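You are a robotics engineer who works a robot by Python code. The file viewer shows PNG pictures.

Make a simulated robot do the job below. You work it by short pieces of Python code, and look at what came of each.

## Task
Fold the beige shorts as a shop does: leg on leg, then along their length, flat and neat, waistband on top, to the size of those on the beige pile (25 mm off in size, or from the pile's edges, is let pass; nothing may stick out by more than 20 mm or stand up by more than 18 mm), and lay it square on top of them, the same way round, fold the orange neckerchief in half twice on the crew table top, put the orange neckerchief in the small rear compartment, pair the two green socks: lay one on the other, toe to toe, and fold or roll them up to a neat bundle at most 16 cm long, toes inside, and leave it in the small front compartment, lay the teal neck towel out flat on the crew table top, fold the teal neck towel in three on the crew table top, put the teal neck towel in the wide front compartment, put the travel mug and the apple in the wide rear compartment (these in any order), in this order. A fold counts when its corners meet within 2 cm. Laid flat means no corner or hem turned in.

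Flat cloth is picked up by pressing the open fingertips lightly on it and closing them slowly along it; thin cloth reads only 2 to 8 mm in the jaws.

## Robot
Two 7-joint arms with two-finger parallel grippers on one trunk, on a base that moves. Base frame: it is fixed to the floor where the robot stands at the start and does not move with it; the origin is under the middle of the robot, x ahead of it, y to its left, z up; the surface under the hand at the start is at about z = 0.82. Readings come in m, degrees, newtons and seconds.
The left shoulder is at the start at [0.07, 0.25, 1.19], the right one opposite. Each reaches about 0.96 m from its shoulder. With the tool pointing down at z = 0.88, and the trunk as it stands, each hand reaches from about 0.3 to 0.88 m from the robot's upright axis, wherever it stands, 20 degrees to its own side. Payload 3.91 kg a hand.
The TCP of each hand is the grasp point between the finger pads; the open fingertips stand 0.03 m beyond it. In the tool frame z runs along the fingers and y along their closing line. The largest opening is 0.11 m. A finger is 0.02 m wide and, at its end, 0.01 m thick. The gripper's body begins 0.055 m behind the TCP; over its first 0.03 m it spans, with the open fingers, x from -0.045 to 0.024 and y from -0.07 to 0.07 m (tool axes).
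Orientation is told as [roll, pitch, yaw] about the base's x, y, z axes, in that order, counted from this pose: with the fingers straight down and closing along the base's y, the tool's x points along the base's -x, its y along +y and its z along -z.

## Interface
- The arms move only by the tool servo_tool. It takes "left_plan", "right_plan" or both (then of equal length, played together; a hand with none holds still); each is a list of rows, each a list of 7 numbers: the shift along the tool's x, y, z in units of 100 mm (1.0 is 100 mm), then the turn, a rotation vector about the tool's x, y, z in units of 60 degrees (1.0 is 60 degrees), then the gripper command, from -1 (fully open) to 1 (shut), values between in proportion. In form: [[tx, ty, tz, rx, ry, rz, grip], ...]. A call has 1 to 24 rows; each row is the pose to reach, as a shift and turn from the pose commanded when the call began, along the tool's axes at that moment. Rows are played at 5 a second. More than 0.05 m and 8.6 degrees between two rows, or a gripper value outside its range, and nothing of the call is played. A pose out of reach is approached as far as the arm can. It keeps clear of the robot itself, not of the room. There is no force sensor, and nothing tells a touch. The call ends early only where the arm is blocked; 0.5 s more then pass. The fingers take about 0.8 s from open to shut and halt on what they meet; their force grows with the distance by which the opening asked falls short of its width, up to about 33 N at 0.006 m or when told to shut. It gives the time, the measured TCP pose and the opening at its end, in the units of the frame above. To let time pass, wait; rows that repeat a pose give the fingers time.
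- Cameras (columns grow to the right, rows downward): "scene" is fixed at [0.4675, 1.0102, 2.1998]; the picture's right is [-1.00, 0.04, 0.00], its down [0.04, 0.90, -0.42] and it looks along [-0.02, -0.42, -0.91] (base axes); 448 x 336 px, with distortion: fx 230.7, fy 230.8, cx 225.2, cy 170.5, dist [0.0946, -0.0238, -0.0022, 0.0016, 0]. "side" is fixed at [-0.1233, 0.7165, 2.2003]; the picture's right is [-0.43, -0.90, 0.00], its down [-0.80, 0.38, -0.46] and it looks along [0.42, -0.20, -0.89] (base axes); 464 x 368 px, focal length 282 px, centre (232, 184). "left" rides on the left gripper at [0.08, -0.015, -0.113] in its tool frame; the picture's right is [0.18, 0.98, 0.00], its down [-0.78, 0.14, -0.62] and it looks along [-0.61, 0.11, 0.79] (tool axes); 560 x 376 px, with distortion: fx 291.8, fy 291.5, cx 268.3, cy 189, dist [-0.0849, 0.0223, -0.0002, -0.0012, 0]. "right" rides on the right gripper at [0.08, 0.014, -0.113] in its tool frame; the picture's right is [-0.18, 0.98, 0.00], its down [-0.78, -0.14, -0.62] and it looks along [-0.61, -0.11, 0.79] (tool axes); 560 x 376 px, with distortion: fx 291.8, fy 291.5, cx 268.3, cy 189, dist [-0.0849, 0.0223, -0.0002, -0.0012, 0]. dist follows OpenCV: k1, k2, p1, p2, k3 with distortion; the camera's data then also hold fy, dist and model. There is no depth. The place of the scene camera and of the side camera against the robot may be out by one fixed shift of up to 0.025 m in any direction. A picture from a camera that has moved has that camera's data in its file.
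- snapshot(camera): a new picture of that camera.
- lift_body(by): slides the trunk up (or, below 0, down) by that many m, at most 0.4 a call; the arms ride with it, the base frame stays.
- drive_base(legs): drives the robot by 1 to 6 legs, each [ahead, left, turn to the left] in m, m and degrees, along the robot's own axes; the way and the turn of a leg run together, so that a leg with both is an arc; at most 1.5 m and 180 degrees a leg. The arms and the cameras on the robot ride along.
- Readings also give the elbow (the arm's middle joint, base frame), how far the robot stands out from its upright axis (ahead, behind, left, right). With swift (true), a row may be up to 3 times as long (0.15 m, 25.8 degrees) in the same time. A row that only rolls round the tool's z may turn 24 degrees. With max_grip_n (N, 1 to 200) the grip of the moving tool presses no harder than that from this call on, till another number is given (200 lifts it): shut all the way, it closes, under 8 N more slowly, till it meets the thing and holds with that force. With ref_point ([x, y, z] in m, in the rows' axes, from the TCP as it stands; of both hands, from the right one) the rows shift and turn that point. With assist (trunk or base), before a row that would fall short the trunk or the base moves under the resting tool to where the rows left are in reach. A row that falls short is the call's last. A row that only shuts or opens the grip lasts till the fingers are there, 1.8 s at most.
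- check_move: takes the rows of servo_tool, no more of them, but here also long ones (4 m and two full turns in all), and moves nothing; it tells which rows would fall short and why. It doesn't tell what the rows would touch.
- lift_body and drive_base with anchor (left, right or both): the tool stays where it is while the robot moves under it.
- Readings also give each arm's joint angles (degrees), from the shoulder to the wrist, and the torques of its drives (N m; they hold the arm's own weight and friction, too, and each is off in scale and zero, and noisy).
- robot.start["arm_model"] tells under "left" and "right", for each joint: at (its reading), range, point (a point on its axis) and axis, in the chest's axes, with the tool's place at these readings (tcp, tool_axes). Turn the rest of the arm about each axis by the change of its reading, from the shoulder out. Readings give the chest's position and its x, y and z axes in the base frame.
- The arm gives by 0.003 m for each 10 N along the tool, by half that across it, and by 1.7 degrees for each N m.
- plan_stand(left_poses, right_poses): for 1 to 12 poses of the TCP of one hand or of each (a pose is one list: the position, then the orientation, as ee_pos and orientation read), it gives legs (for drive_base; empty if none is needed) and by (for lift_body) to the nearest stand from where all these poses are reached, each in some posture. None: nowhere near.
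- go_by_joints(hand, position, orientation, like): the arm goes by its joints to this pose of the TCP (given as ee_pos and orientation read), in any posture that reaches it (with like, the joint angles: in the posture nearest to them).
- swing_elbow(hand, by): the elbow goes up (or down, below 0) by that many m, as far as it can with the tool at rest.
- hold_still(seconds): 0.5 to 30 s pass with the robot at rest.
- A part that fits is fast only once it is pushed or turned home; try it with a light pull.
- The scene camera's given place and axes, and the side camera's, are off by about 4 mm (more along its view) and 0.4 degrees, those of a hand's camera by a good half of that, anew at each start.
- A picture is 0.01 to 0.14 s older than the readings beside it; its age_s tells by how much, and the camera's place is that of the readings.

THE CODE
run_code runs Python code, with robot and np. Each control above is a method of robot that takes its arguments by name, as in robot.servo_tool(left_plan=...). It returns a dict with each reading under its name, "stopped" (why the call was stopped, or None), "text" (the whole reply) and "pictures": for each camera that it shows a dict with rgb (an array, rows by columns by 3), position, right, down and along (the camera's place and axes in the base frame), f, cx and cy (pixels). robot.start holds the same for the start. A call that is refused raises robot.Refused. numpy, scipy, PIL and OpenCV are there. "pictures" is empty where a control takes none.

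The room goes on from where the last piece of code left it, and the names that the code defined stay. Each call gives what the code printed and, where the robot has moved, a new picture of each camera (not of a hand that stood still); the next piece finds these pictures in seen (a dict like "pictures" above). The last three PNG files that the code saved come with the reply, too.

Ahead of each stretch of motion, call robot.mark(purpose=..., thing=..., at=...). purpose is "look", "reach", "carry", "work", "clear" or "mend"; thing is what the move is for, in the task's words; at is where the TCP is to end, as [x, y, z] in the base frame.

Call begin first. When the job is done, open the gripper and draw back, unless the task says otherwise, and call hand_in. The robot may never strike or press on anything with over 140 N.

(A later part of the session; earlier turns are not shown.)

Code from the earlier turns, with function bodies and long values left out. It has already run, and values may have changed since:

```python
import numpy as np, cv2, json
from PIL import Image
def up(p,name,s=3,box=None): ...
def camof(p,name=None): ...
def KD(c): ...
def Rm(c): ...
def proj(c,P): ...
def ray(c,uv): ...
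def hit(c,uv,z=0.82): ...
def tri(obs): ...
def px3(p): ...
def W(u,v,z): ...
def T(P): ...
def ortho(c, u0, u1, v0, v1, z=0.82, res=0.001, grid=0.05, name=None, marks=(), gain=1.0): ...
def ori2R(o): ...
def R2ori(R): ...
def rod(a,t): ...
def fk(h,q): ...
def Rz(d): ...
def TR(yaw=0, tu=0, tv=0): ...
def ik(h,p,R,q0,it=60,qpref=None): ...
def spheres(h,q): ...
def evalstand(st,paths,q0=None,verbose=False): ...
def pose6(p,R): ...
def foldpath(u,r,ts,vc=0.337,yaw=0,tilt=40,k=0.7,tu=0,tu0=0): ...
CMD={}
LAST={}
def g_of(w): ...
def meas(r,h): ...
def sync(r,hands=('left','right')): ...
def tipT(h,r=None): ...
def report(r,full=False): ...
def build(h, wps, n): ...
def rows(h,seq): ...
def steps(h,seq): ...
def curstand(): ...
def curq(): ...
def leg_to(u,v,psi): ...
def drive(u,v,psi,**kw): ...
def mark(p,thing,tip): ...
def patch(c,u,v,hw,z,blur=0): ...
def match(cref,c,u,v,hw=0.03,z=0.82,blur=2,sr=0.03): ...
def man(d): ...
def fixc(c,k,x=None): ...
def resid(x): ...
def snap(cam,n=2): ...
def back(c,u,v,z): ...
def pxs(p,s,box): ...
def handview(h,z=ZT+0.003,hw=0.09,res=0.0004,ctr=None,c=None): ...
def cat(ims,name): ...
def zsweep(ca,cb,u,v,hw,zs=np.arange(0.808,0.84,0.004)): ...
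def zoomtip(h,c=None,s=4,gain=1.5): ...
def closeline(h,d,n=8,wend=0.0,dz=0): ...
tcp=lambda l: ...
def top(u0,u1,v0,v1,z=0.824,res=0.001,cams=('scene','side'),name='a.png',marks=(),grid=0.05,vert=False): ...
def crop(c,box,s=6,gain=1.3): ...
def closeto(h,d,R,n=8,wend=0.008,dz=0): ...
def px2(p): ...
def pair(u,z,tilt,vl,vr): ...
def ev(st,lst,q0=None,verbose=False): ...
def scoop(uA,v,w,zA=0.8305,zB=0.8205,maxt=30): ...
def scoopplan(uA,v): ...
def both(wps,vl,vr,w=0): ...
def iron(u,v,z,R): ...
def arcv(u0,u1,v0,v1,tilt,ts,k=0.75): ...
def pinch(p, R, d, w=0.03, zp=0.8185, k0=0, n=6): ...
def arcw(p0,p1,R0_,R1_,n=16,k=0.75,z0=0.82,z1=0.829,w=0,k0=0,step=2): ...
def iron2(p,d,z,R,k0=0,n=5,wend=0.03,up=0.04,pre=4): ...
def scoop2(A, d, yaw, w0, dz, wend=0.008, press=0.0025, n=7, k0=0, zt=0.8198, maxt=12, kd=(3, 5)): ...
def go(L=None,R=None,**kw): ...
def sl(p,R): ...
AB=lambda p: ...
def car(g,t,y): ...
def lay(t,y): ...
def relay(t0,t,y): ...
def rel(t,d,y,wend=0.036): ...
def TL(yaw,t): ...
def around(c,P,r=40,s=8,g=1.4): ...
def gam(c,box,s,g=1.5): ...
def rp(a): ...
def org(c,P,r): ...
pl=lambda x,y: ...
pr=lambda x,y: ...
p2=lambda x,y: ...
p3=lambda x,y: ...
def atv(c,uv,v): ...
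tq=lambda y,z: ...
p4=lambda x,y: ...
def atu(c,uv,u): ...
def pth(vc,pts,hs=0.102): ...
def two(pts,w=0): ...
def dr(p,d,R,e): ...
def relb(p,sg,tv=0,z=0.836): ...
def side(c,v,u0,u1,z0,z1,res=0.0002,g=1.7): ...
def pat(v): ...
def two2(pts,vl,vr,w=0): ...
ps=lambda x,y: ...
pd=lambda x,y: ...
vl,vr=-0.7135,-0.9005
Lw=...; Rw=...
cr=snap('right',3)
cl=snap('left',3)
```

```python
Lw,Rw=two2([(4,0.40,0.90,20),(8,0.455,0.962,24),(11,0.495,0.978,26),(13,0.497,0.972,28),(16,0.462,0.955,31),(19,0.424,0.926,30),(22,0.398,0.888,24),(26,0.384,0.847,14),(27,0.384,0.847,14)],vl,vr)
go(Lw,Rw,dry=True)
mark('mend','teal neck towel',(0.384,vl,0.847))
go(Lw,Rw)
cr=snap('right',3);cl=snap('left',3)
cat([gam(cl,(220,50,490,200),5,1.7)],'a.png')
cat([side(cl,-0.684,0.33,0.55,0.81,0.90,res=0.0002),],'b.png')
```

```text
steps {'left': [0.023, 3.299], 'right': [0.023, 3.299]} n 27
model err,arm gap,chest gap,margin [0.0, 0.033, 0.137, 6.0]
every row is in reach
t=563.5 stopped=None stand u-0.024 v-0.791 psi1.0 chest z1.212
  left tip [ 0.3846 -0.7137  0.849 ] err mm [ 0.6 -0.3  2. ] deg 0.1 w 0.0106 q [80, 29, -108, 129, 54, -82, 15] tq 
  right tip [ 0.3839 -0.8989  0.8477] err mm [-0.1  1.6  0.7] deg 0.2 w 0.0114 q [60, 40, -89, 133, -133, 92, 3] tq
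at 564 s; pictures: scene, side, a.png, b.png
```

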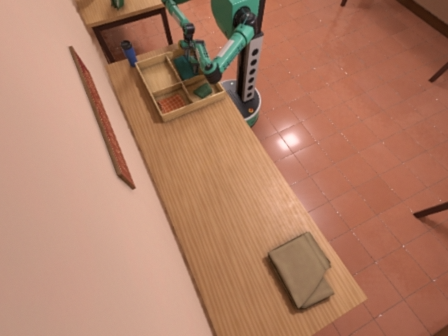

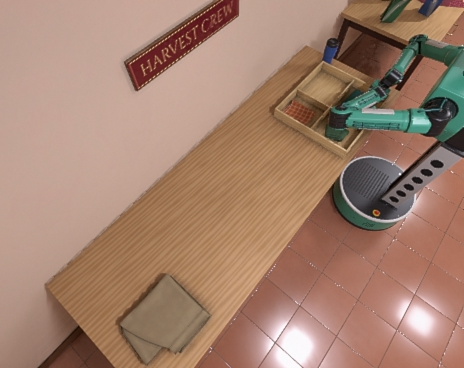

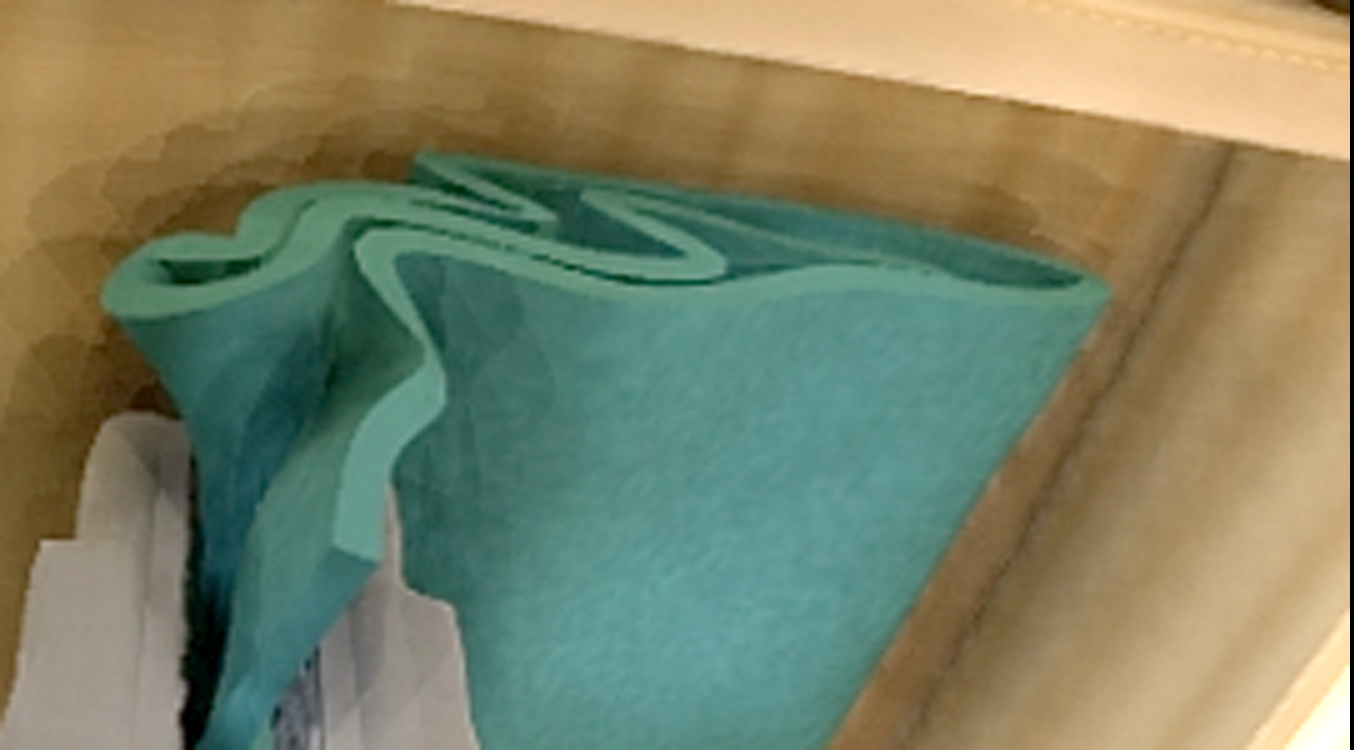

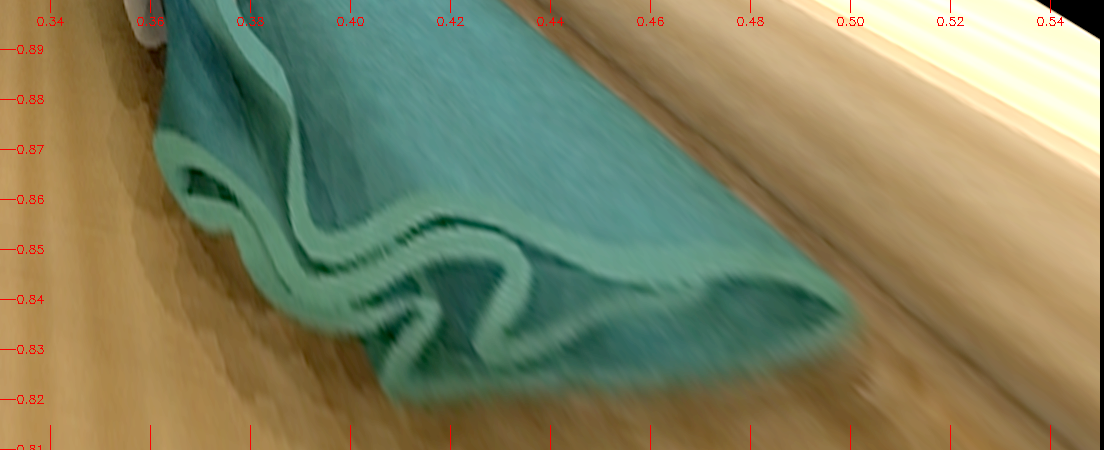

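```python
Lw,Rw=two2([(3,0.388,0.865,21),(7,0.402,0.892,30),(8,0.402,0.892,30)],vl,vr)
mark('mend','teal neck towel',(0.402,vl,0.892))
go(Lw,Rw)
cr=snap('right',3);cl=snap('left',3)
cat([gam(cl,(200,30,470,200),5,1.7)],'a.png')
cat([side(cl,-0.682,0.33,0.55,0.81,0.93,res=0.0002),],'b.png')
```

```text
t=565.2 stopped=None stand u-0.024 v-0.791 psi1.0 chest z1.213
  left tip [ 0.403  -0.7135  0.8918] err mm [ 0.9 -0.  -0.2] deg 0.2 w 0.0106 q [83, 27, -110, 136, 41, -91, 23] tq 
  right tip [ 0.4009 -0.8995  0.8924] err mm [-1.2  0.9  0.3] deg 0.3 w 0.0113 q [62, 39, -91, 140, -148, 98, 8] tq
at 565 s; pictures: scene, right, left, side, a.png, b.png
```

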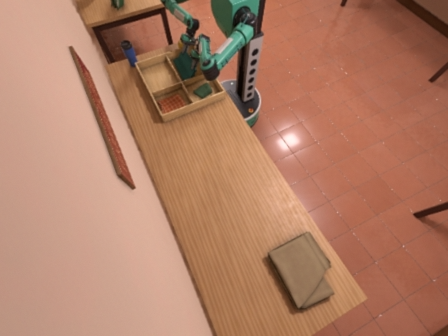

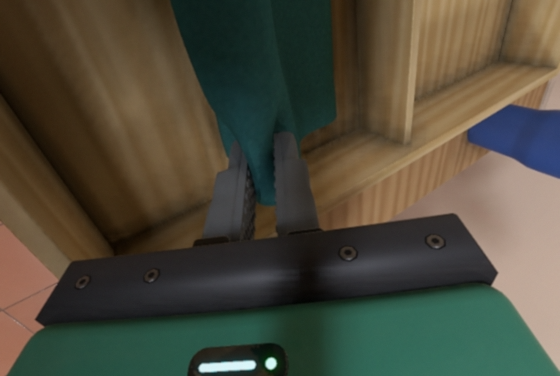

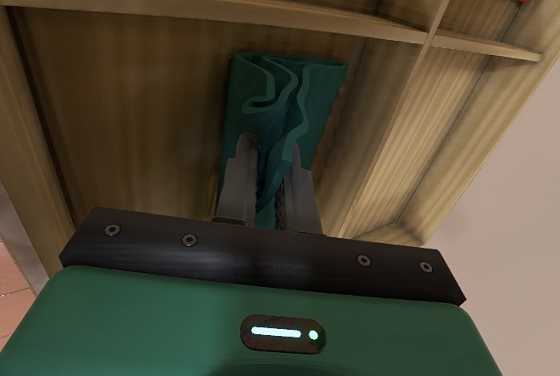

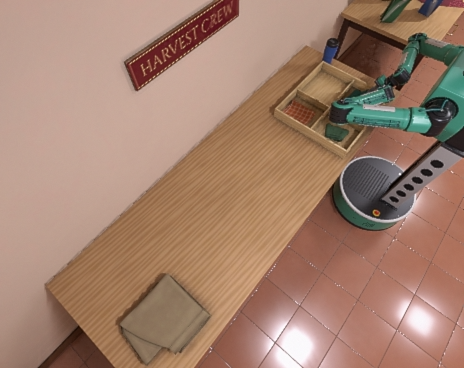

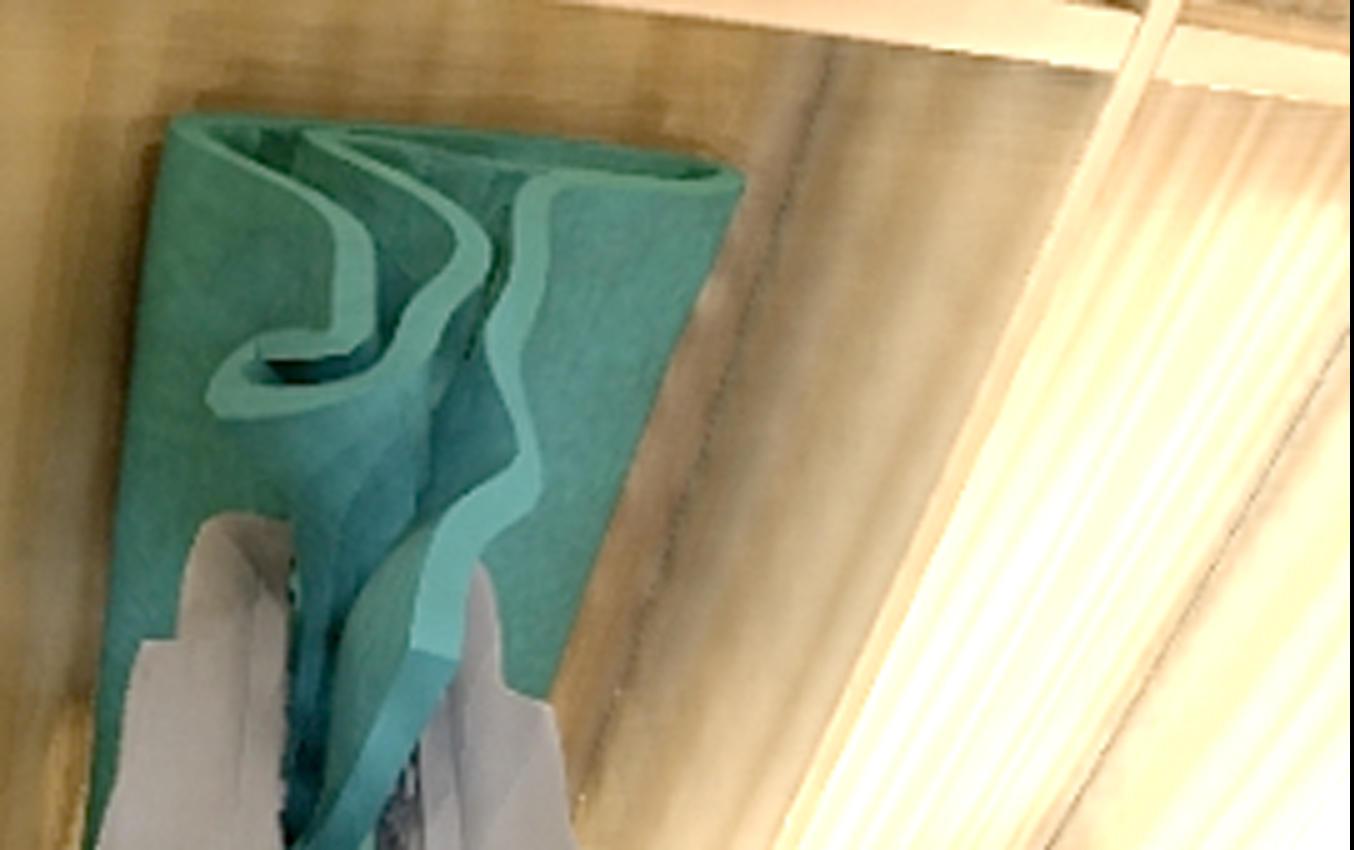

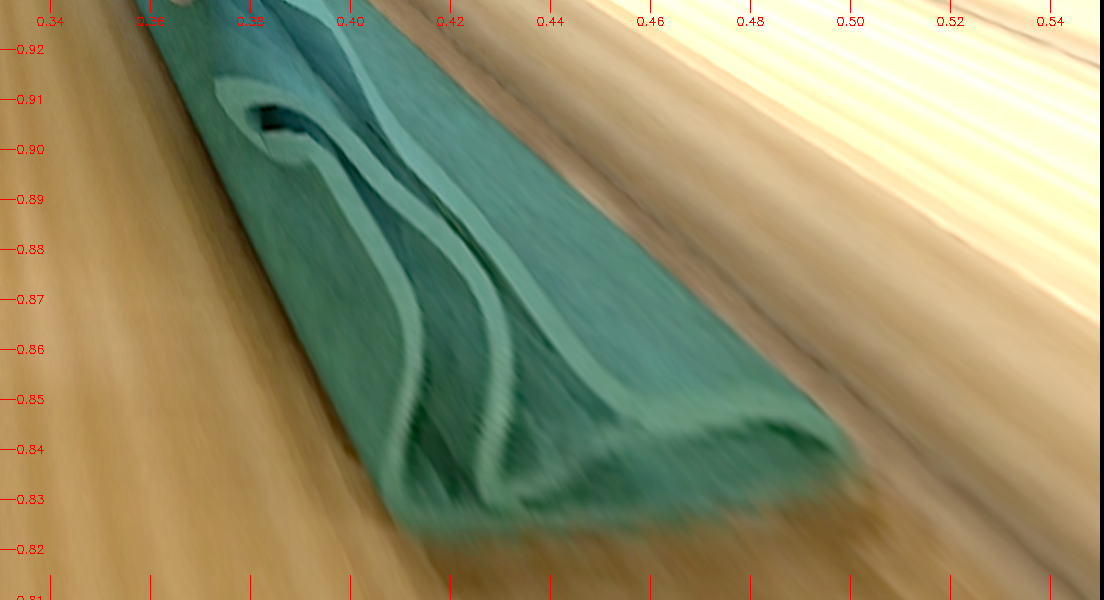

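```python
print(tipT('left',LAST),tipT('right',LAST))
```

```text
[ 0.403  -0.7135  0.8918] [ 0.4009 -0.8995  0.8924]
at 565 s; pictures: none, as the robot has not moved
```

```python
cl=snap('left',2);cr=snap('right',2);cs=snap('scene',3);cd=snap('side',3)
cat([gam(cl,(0,0,560,376),1.6),gam(cr,(0,0,560,376),1.6)],'a1.png')
cat([side(cl,-0.683,0.30,0.54,0.82,0.93,res=0.00025)],'a2.png')
cat([around(cs,(0.45,-0.8,0.85),45,8),around(cd,(0.45,-0.8,0.85),45,8)],'a3.png')
```

```text
at 565 s; pictures: a1.png, a2.png, a3.png
```

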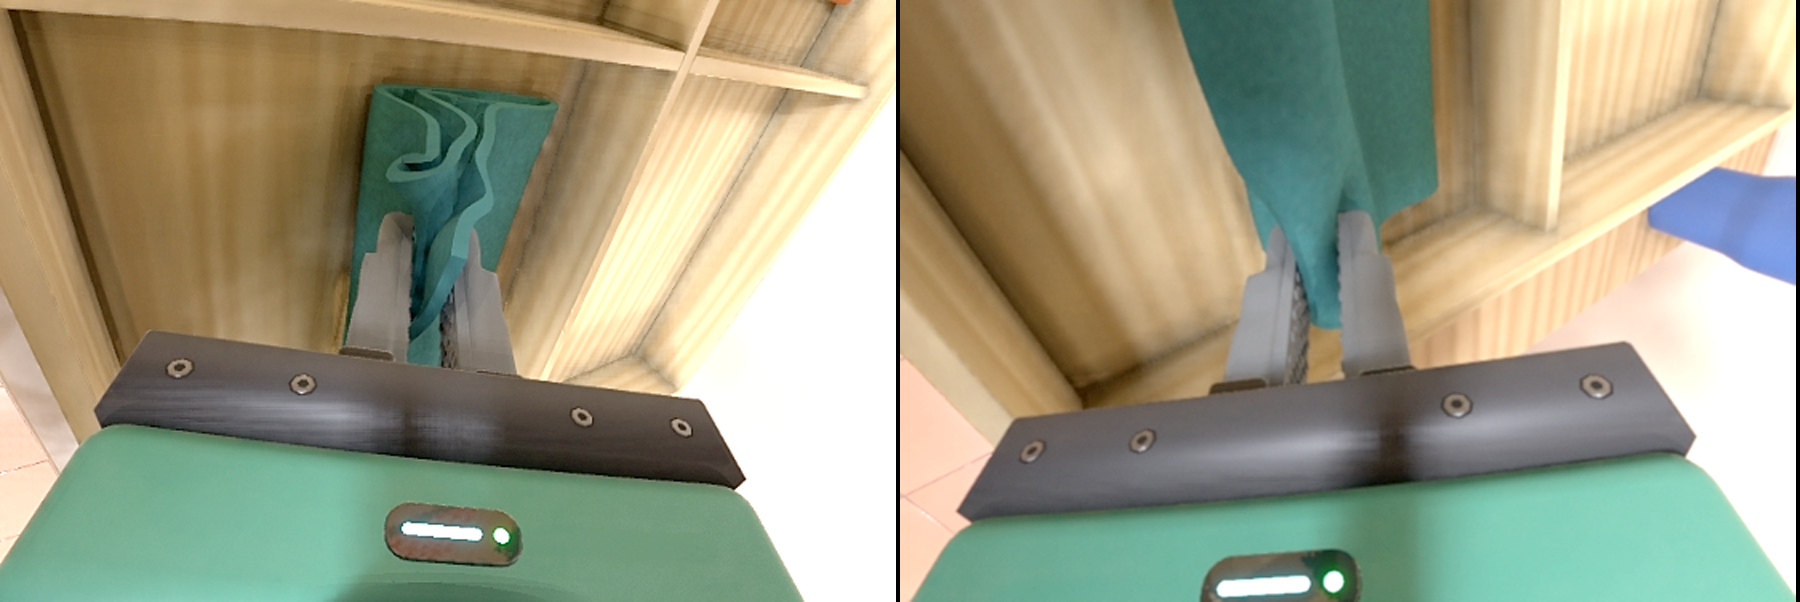

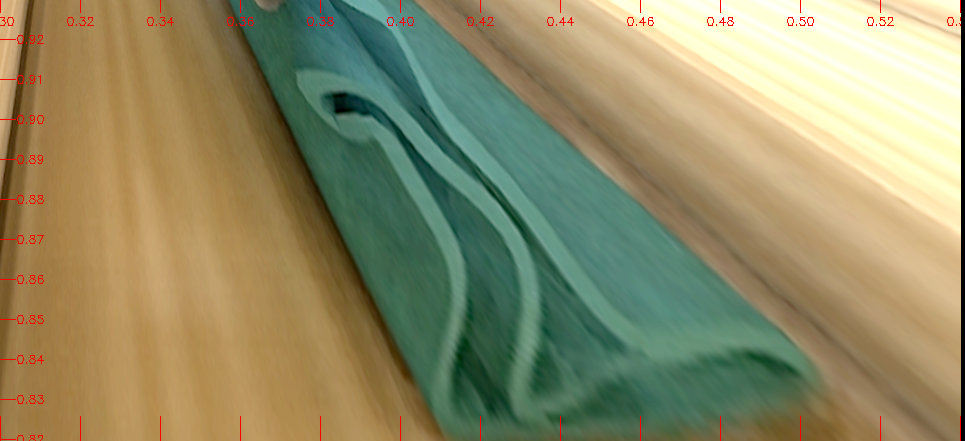

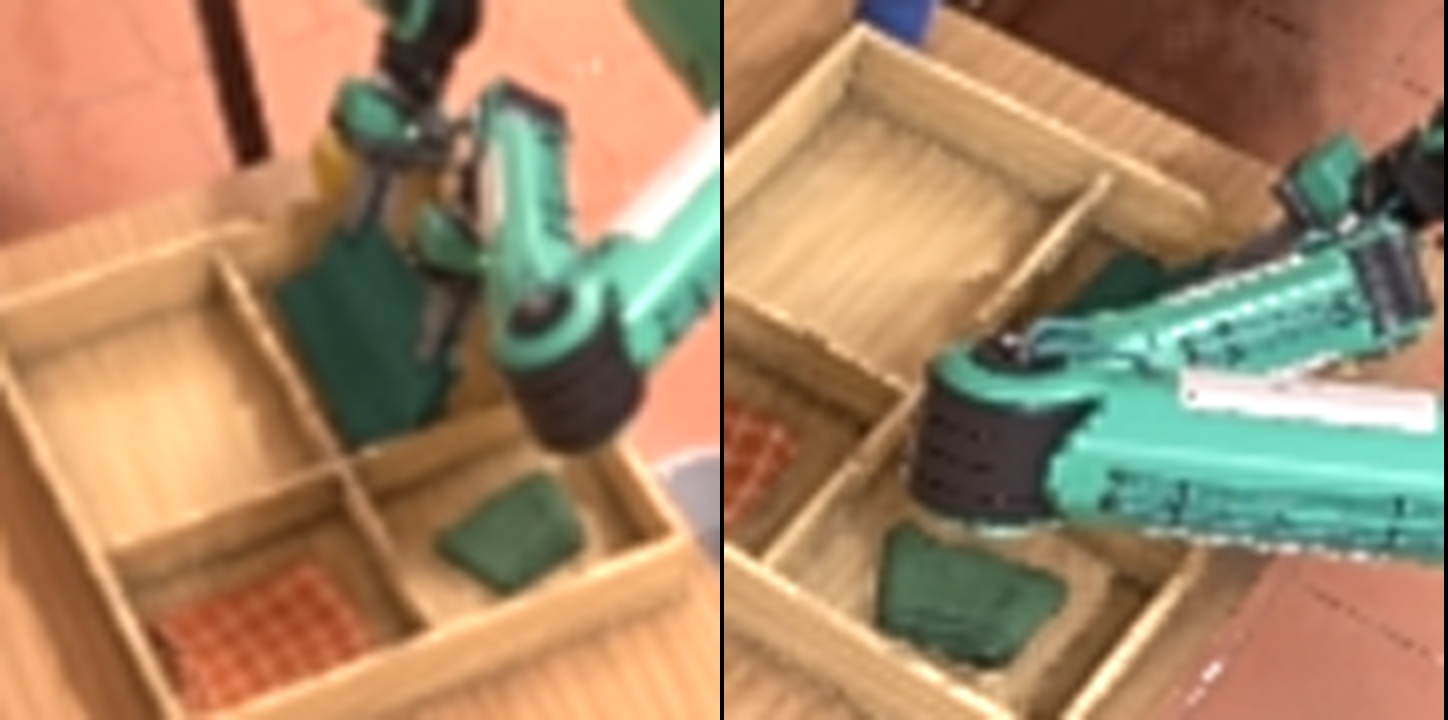

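```python
cat([side(cl,-0.7135+0.01,0.33,0.47,0.85,0.97,res=0.0002),side(cr,-0.8995+0.0,0.33,0.47,0.85,0.97,res=0.0002)],'a2.png')
cat([gam(cl,(200,30,370,240),4.5,1.7),gam(cr,(170,60,340,270),4.5,1.7)],'a1.png')
print(T(cl['position']),T(cr['position']))
print(LAST['text'][:1500])
```

```text
[ 0.3188 -0.6334  1.0114] [ 0.3412 -0.8249  1.0232]
clock: 565.2
left_ee_pos: [0.6489, -0.4884, 0.9178]
left_orientation: [30.1, 0.2, -65.6]
left_gripper_width: 0.0106
left_joint angles: [83.1, 27.1, -109.5, 135.7, 41.2, -90.9, 23.1]
left_joint torques: [18.1, 0.61, 7.27, 2.28, -0.56, -0.37, 0.1]
left_elbow: [0.5134, -0.1701, 1.1626]
right_ee_pos: [0.7244, -0.6593, 0.9183]
right_orientation: [30.3, 1.5, -65.0]
right_gripper_width: 0.0113
right_joint angles: [62.3, 38.8, -90.9, 140.1, -148.3, 98.2, 7.6]
right_joint torques: [16.33, 2.17, 6.6, 4.56, -0.8, 0.17, 0.07]
right_elbow: [0.8391, -1.0153, 1.0583]
left joints allow a turn about the tool's z of: [230.0, -200.0]
right joints allow a turn about the tool's z of: [190.0, -230.0]
trunk travel left (down, up): [-0.648, 0.292]
robot x, y, heading: [0.306, -0.7301, 25.5]
stands out: [0.513, 0.29, 0.491, 0.554]
chest position: [0.311, -0.7287, 1.2127]
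chest axes: [[0.9027, 0.4302, -0.0034], [-0.4302, 0.9027, 0.0002], [0.0032, 0.0013, 1.0]]
at 565 s; pictures: a2.png, a1.png
```

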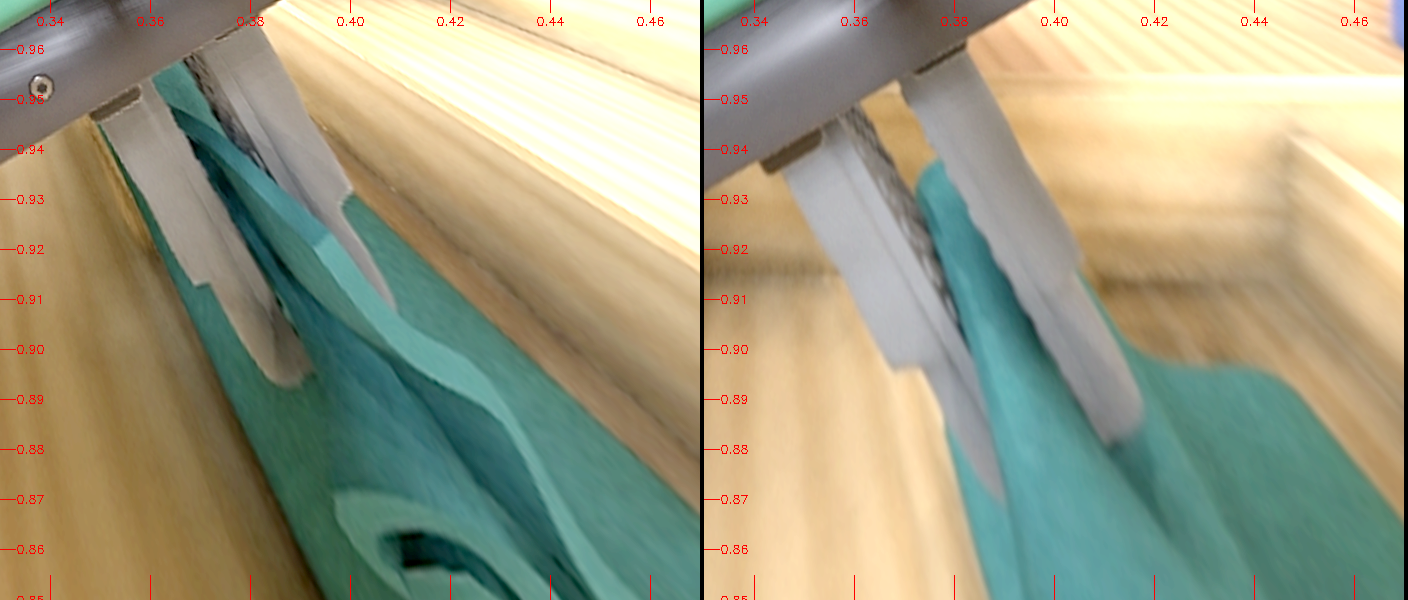

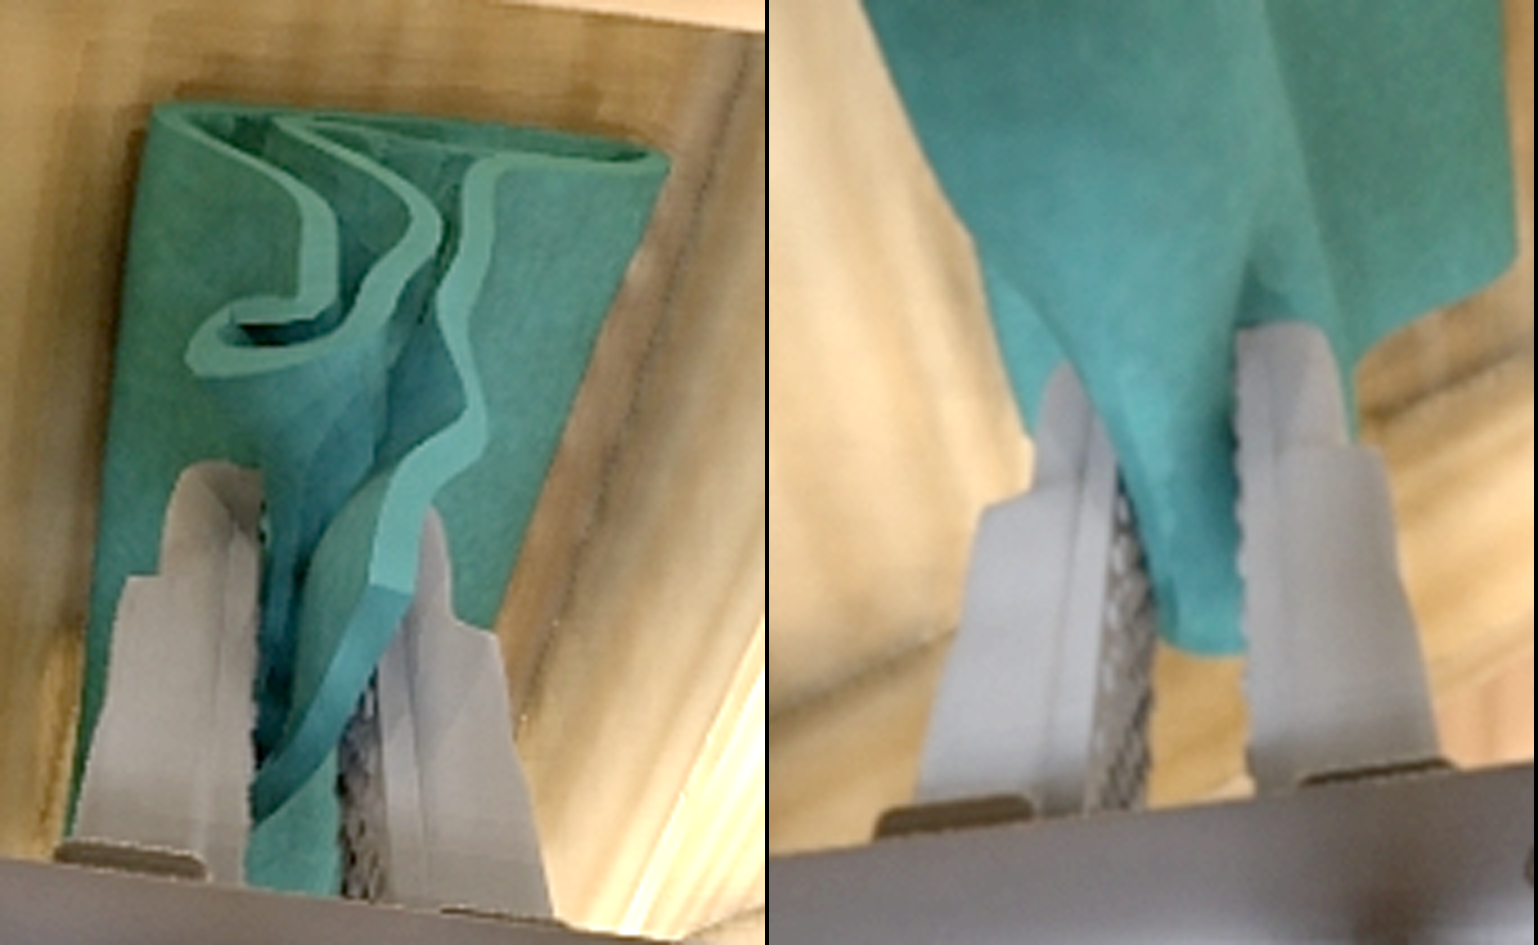

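```python
zp=lambda x,y:(200+x/4.5,30+y/4.5)
top_=[(668,160),(640,166),(560,162),(495,160),(478,180),(474,240),(452,300),(462,350),(478,400),(470,435),(420,475),(405,520),(393,588)]
base=[(668,160),(640,148),(500,128),(350,112),(200,106),(160,110),(200,138),(290,185),(318,215),(318,300),(300,313),(235,312),(205,340),(195,362)]
inner=[(195,362),(230,362),(330,352),(370,295),(420,245),(428,210),(400,180),(340,155),(285,125),(330,122),(420,130),(520,140),(610,152)]
for p in [(160,110),(200,106),(350,112),(500,128),(640,148)]:
    print(p,T(hit(cl,zp(*p),0.833)))
for vv in (-0.675,-0.68,-0.685):
    out=[]
    for nm,pl in(('top',top_),('base',base),('inner',inner)):
        P=np.array([atv(cl,zp(*p),vv) for p in pl]);out.append(np.linalg.norm(np.diff(P,axis=0),axis=1).sum())
        if vv==-0.68: print(nm,P[:,[0,2]].round(3).tolist())
    print(vv,np.round(out,3),sum(out))
```

```text
(160, 110) [ 0.4066 -0.681   0.833 ]
(200, 106) [ 0.4129 -0.6802  0.833 ]
(350, 112) [ 0.4388 -0.6801  0.833 ]
(500, 128) [ 0.469  -0.6814  0.833 ]
(640, 148) [ 0.5022 -0.6835  0.833 ]
-0.675 [0.15  0.169 0.146] 0.46522580045151796
top [[0.49, 0.851], [0.48, 0.855], [0.464, 0.855], [0.451, 0.855], [0.441, 0.865], [0.423, 0.888], [0.408, 0.905], [0.4, 0.917], [0.395, 0.927], [0.39, 0.933], [0.381, 0.938], [0.375, 0.944], [0.369, 0.952]]
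base [[0.49, 0.851], [0.489, 0.845], [0.465, 0.838], [0.439, 0.833], [0.413, 0.834], [0.405, 0.837], [0.405, 0.849], [0.408, 0.868], [0.406, 0.879], [0.391, 0.904], [0.388, 0.907], [0.381, 0.906], [0.375, 0.912], [0.372, 0.916]]
inner [[0.372, 0.916], [0.375, 0.916], [0.386, 0.916], [0.398, 0.903], [0.414, 0.889], [0.423, 0.877], [0.427, 0.866], [0.423, 0.855], [0.422, 0.842], [0.431, 0.839], [0.446, 0.842], [0.464, 0.844], [0.48, 0.849]]
-0.68 [0.168 0.19  0.163] 0.5211645822258977
-0.685 [0.186 0.21  0.181] 0.5771033640002774
at 565 s; pictures: none, as the robot has not moved
```

```python
pts=[(4,0.43,0.955,30),(7,0.475,1.018,30),(10,0.53,1.042,30),(13,0.562,1.02,30),(16,0.555,0.982,30),(19,0.51,0.972,30),(22,0.468,0.948,30),(24,0.450,0.922,30)]
Lw,Rw=two2(pts,vl,vr)
r=go(Lw,Rw,dry=True)
print(r if not isinstance(r,dict) else r.get('text'))
```

```text
steps {'left': [0.029, 0.0], 'right': [0.029, 0.0]} n 24
model err,arm gap,chest gap,margin [0.0, 0.033, 0.125, 5.0]
every row is in reach
None
at 565 s; pictures: scene, side
```

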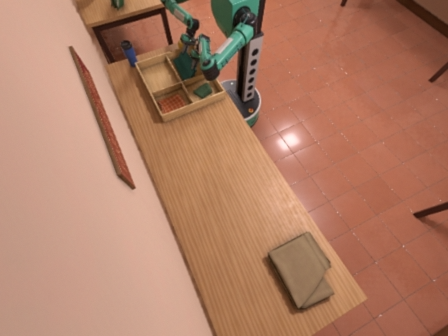

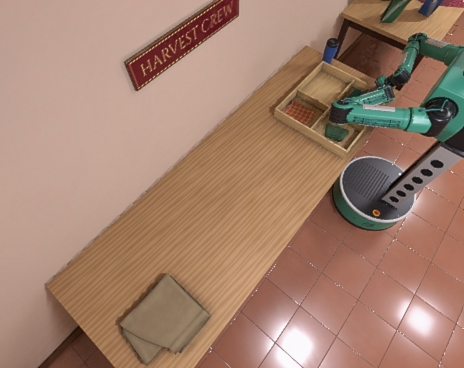

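```python
mark('mend','teal neck towel',(0.45,-0.806,0.922))
r=go(Lw,Rw)
print(tipT('left',LAST),tipT('right',LAST),LAST['left_gripper_width'],LAST['right_gripper_width'])
cl=snap('left',2);cr=snap('right',2)
cat([gam(cl,(120,0,460,260),3,1.5),gam(cr,(120,0,460,260),3,1.5)],'a1.png')
cat([side(cl,-0.681,0.38,0.60,0.82,0.98,res=0.00025)],'a2.png')
```

```text
t=570.6 stopped=None stand u-0.024 v-0.791 psi1.0 chest z1.213
  left tip [ 0.4522 -0.7137  0.9215] err mm [ 2.2 -0.3 -0.5] deg 0.4 w 0.0106 q [86, 30, -105, 131, 47, -87, 16] tq 
  right tip [ 0.449  -0.9012  0.921 ] err mm [-1.1 -0.7 -1.1] deg 0.2 w 0.0111 q [66, 40, -85, 135, -141, 96, 2] tq 
[ 0.4522 -0.7137  0.9215] [ 0.449  -0.9012  0.921 ] 0.0106 0.0111
at 571 s; pictures: scene, right, left, side, a2.png
```

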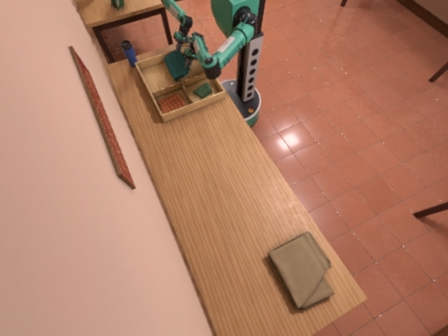

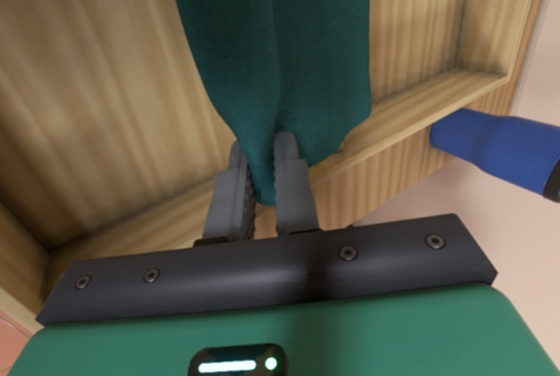

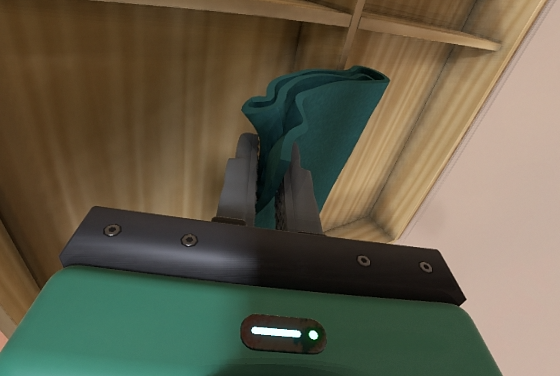

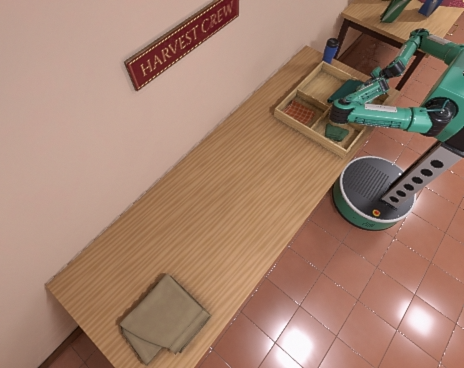

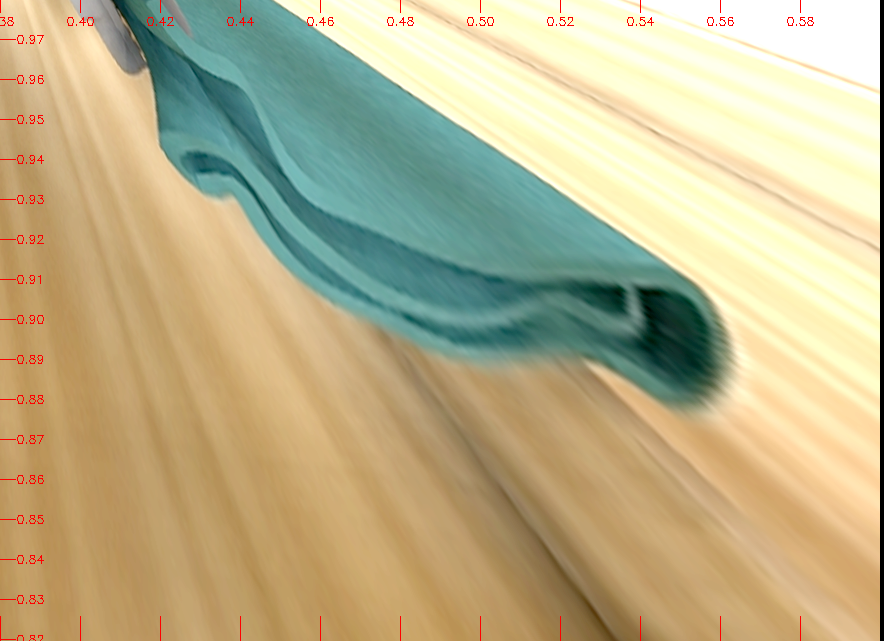

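```python
cl=snap('left',6)
Image.fromarray(gam(cl,(230,55,400,235),6,1.9)).save('a1.png')
print(T(cl['position']))
cs=snap('scene',4);cd=snap('side',4)
cat([around(cs,(0.5,-0.8,0.88),35,10),around(cd,(0.5,-0.8,0.88),35,10)],'a3.png')
```

```text
[ 0.367  -0.6337  1.0408]
at 571 s; pictures: a1.png, a3.png
```

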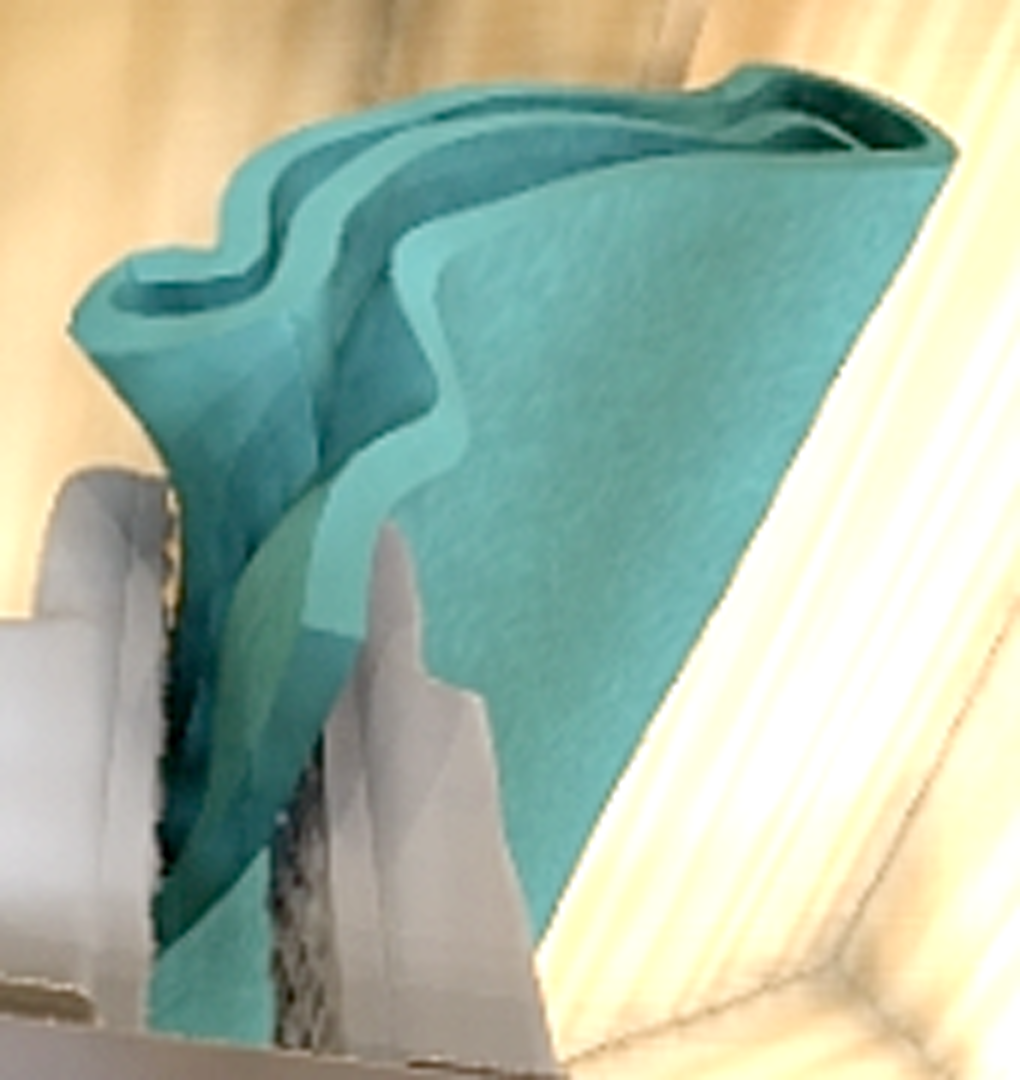

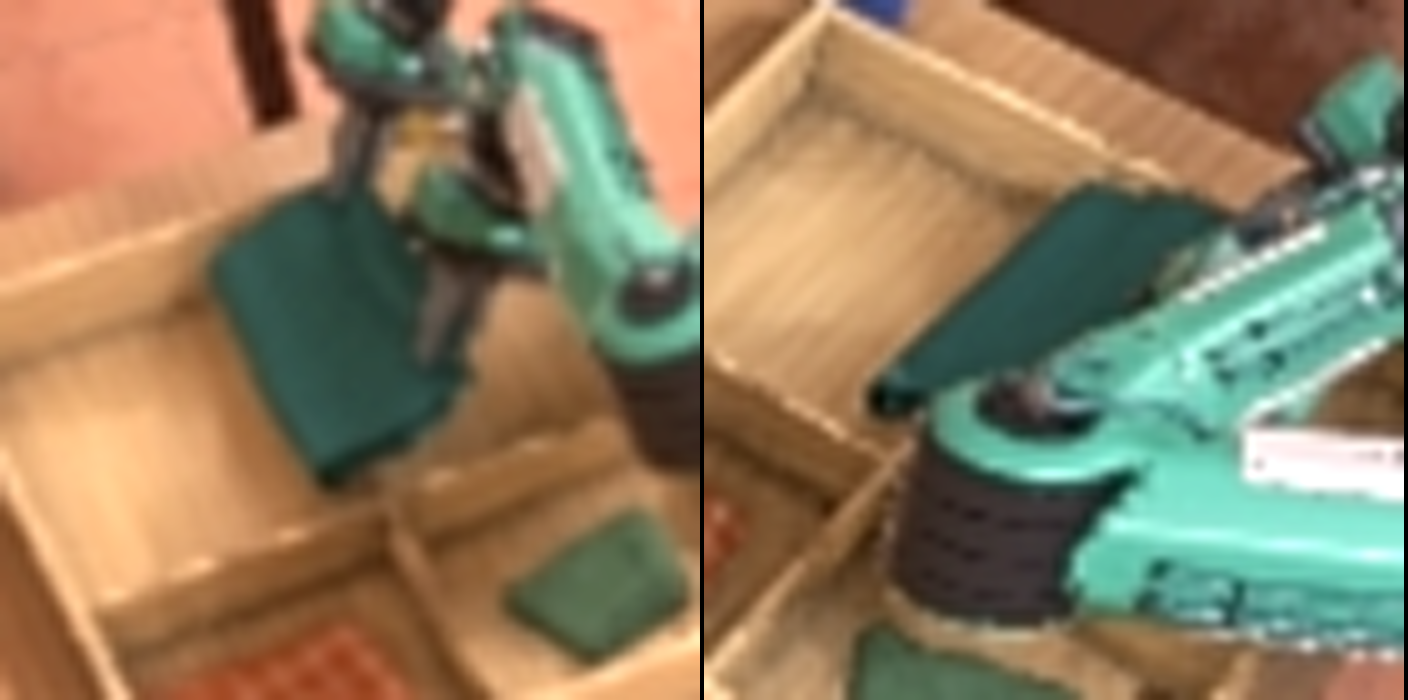

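```python
mark('carry','teal neck towel',(0.388,-0.806,0.857))
Lw,Rw=two2([(2,0.446,0.895,30),(5,0.436,0.868,30),(8,0.412,0.859,29),(11,0.388,0.857,27)],vl,vr)
r=go(Lw,Rw)
cl=snap('left',3);cr=snap('right',2)
cat([side(cl,-0.681,0.32,0.56,0.81,0.94,res=0.00025),gam(cl,(200,40,420,240),3,1.7)],'a2.png')
```

```text
t=573.3 stopped=None stand u-0.024 v-0.791 psi1.0 chest z1.213
  left tip [ 0.3894 -0.7128  0.8562] err mm [ 1.4  0.5 -0.8] deg 0.4 w 0.0106 q [78, 27, -111, 134, 38, -90, 23] tq 
  right tip [ 0.3878 -0.8984  0.8561] err mm [-0.2  2.1 -0.9] deg 0.2 w 0.0111 q [58, 39, -92, 138, -151, 96, 7] tq
at 573 s; pictures: scene, right, left, side, a2.png
```

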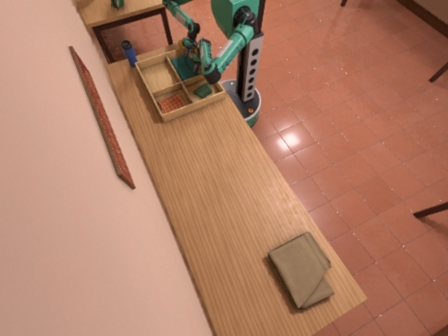

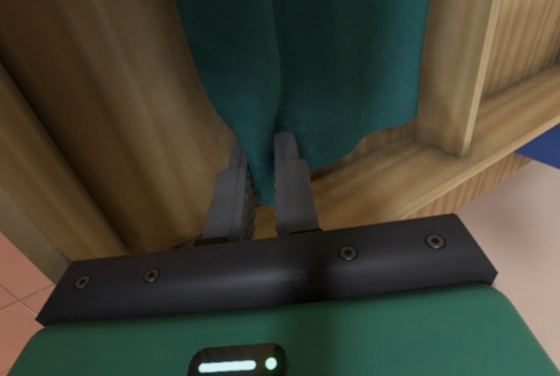

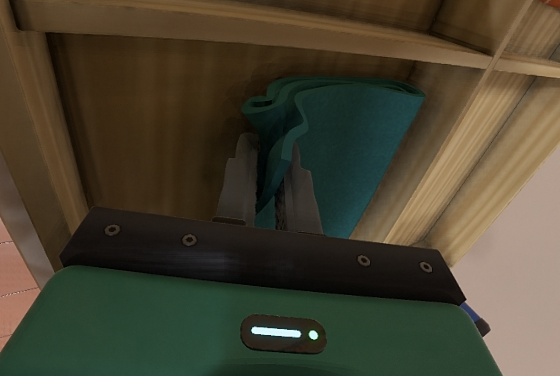

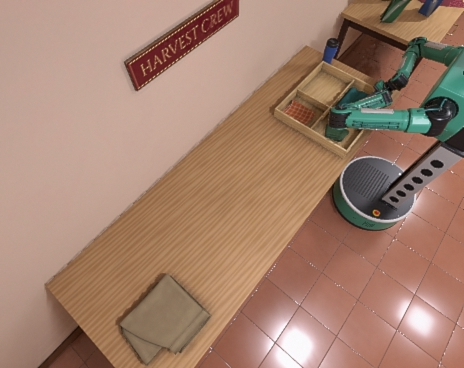

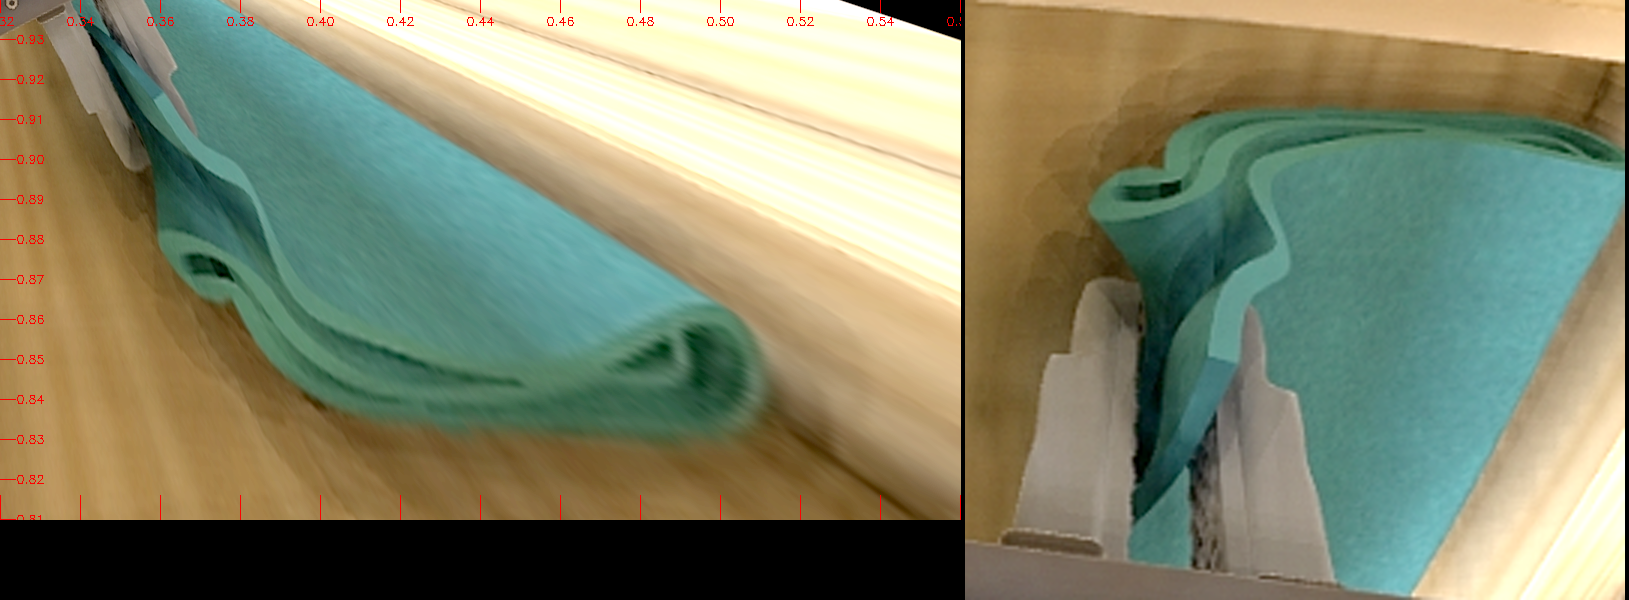

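```python
mark('clear','teal neck towel',(0.343,-0.806,0.853))
P=[(2,0.382,0.857,26,0.020),(5,0.364,0.856,20,0.030),(8,0.349,0.854,10,0.040),(10,0.344,0.854,4,0.040)]
Lw=[(k,(u,vl,z),TR(-90,t,0),w) for k,u,z,t,w in P];Rw=[(k,(u,vr,z),TR(-90,t,1.5),w) for k,u,z,t,w in P]
r=go(Lw,Rw)
cl=snap('left',3);cr=snap('right',3)
cat([side(cl,-0.681,0.29,0.54,0.81,0.92,res=0.00025)],'a2.png')
cat([gam(cl,(150,20,490,260),2.5,1.7),gam(cr,(150,20,490,260),2.5,1.7)],'a1.png')
```

```text
t=575.7 stopped=None stand u-0.024 v-0.791 psi1.0 chest z1.211
  left tip [ 0.3459 -0.7139  0.8548] err mm [ 1.9 -0.4  0.8] deg 0.2 w 0.0395 q [78, 30, -104, 131, 65, -83, 13] tq 
  right tip [ 0.3436 -0.9     0.8539] err mm [-0.3  0.5 -0.1] deg 0.2 w 0.0399 q [58, 39, -84, 135, -122, 95, 3] tq
at 576 s; pictures: scene, right, left, side, a2.png, a1.png
```

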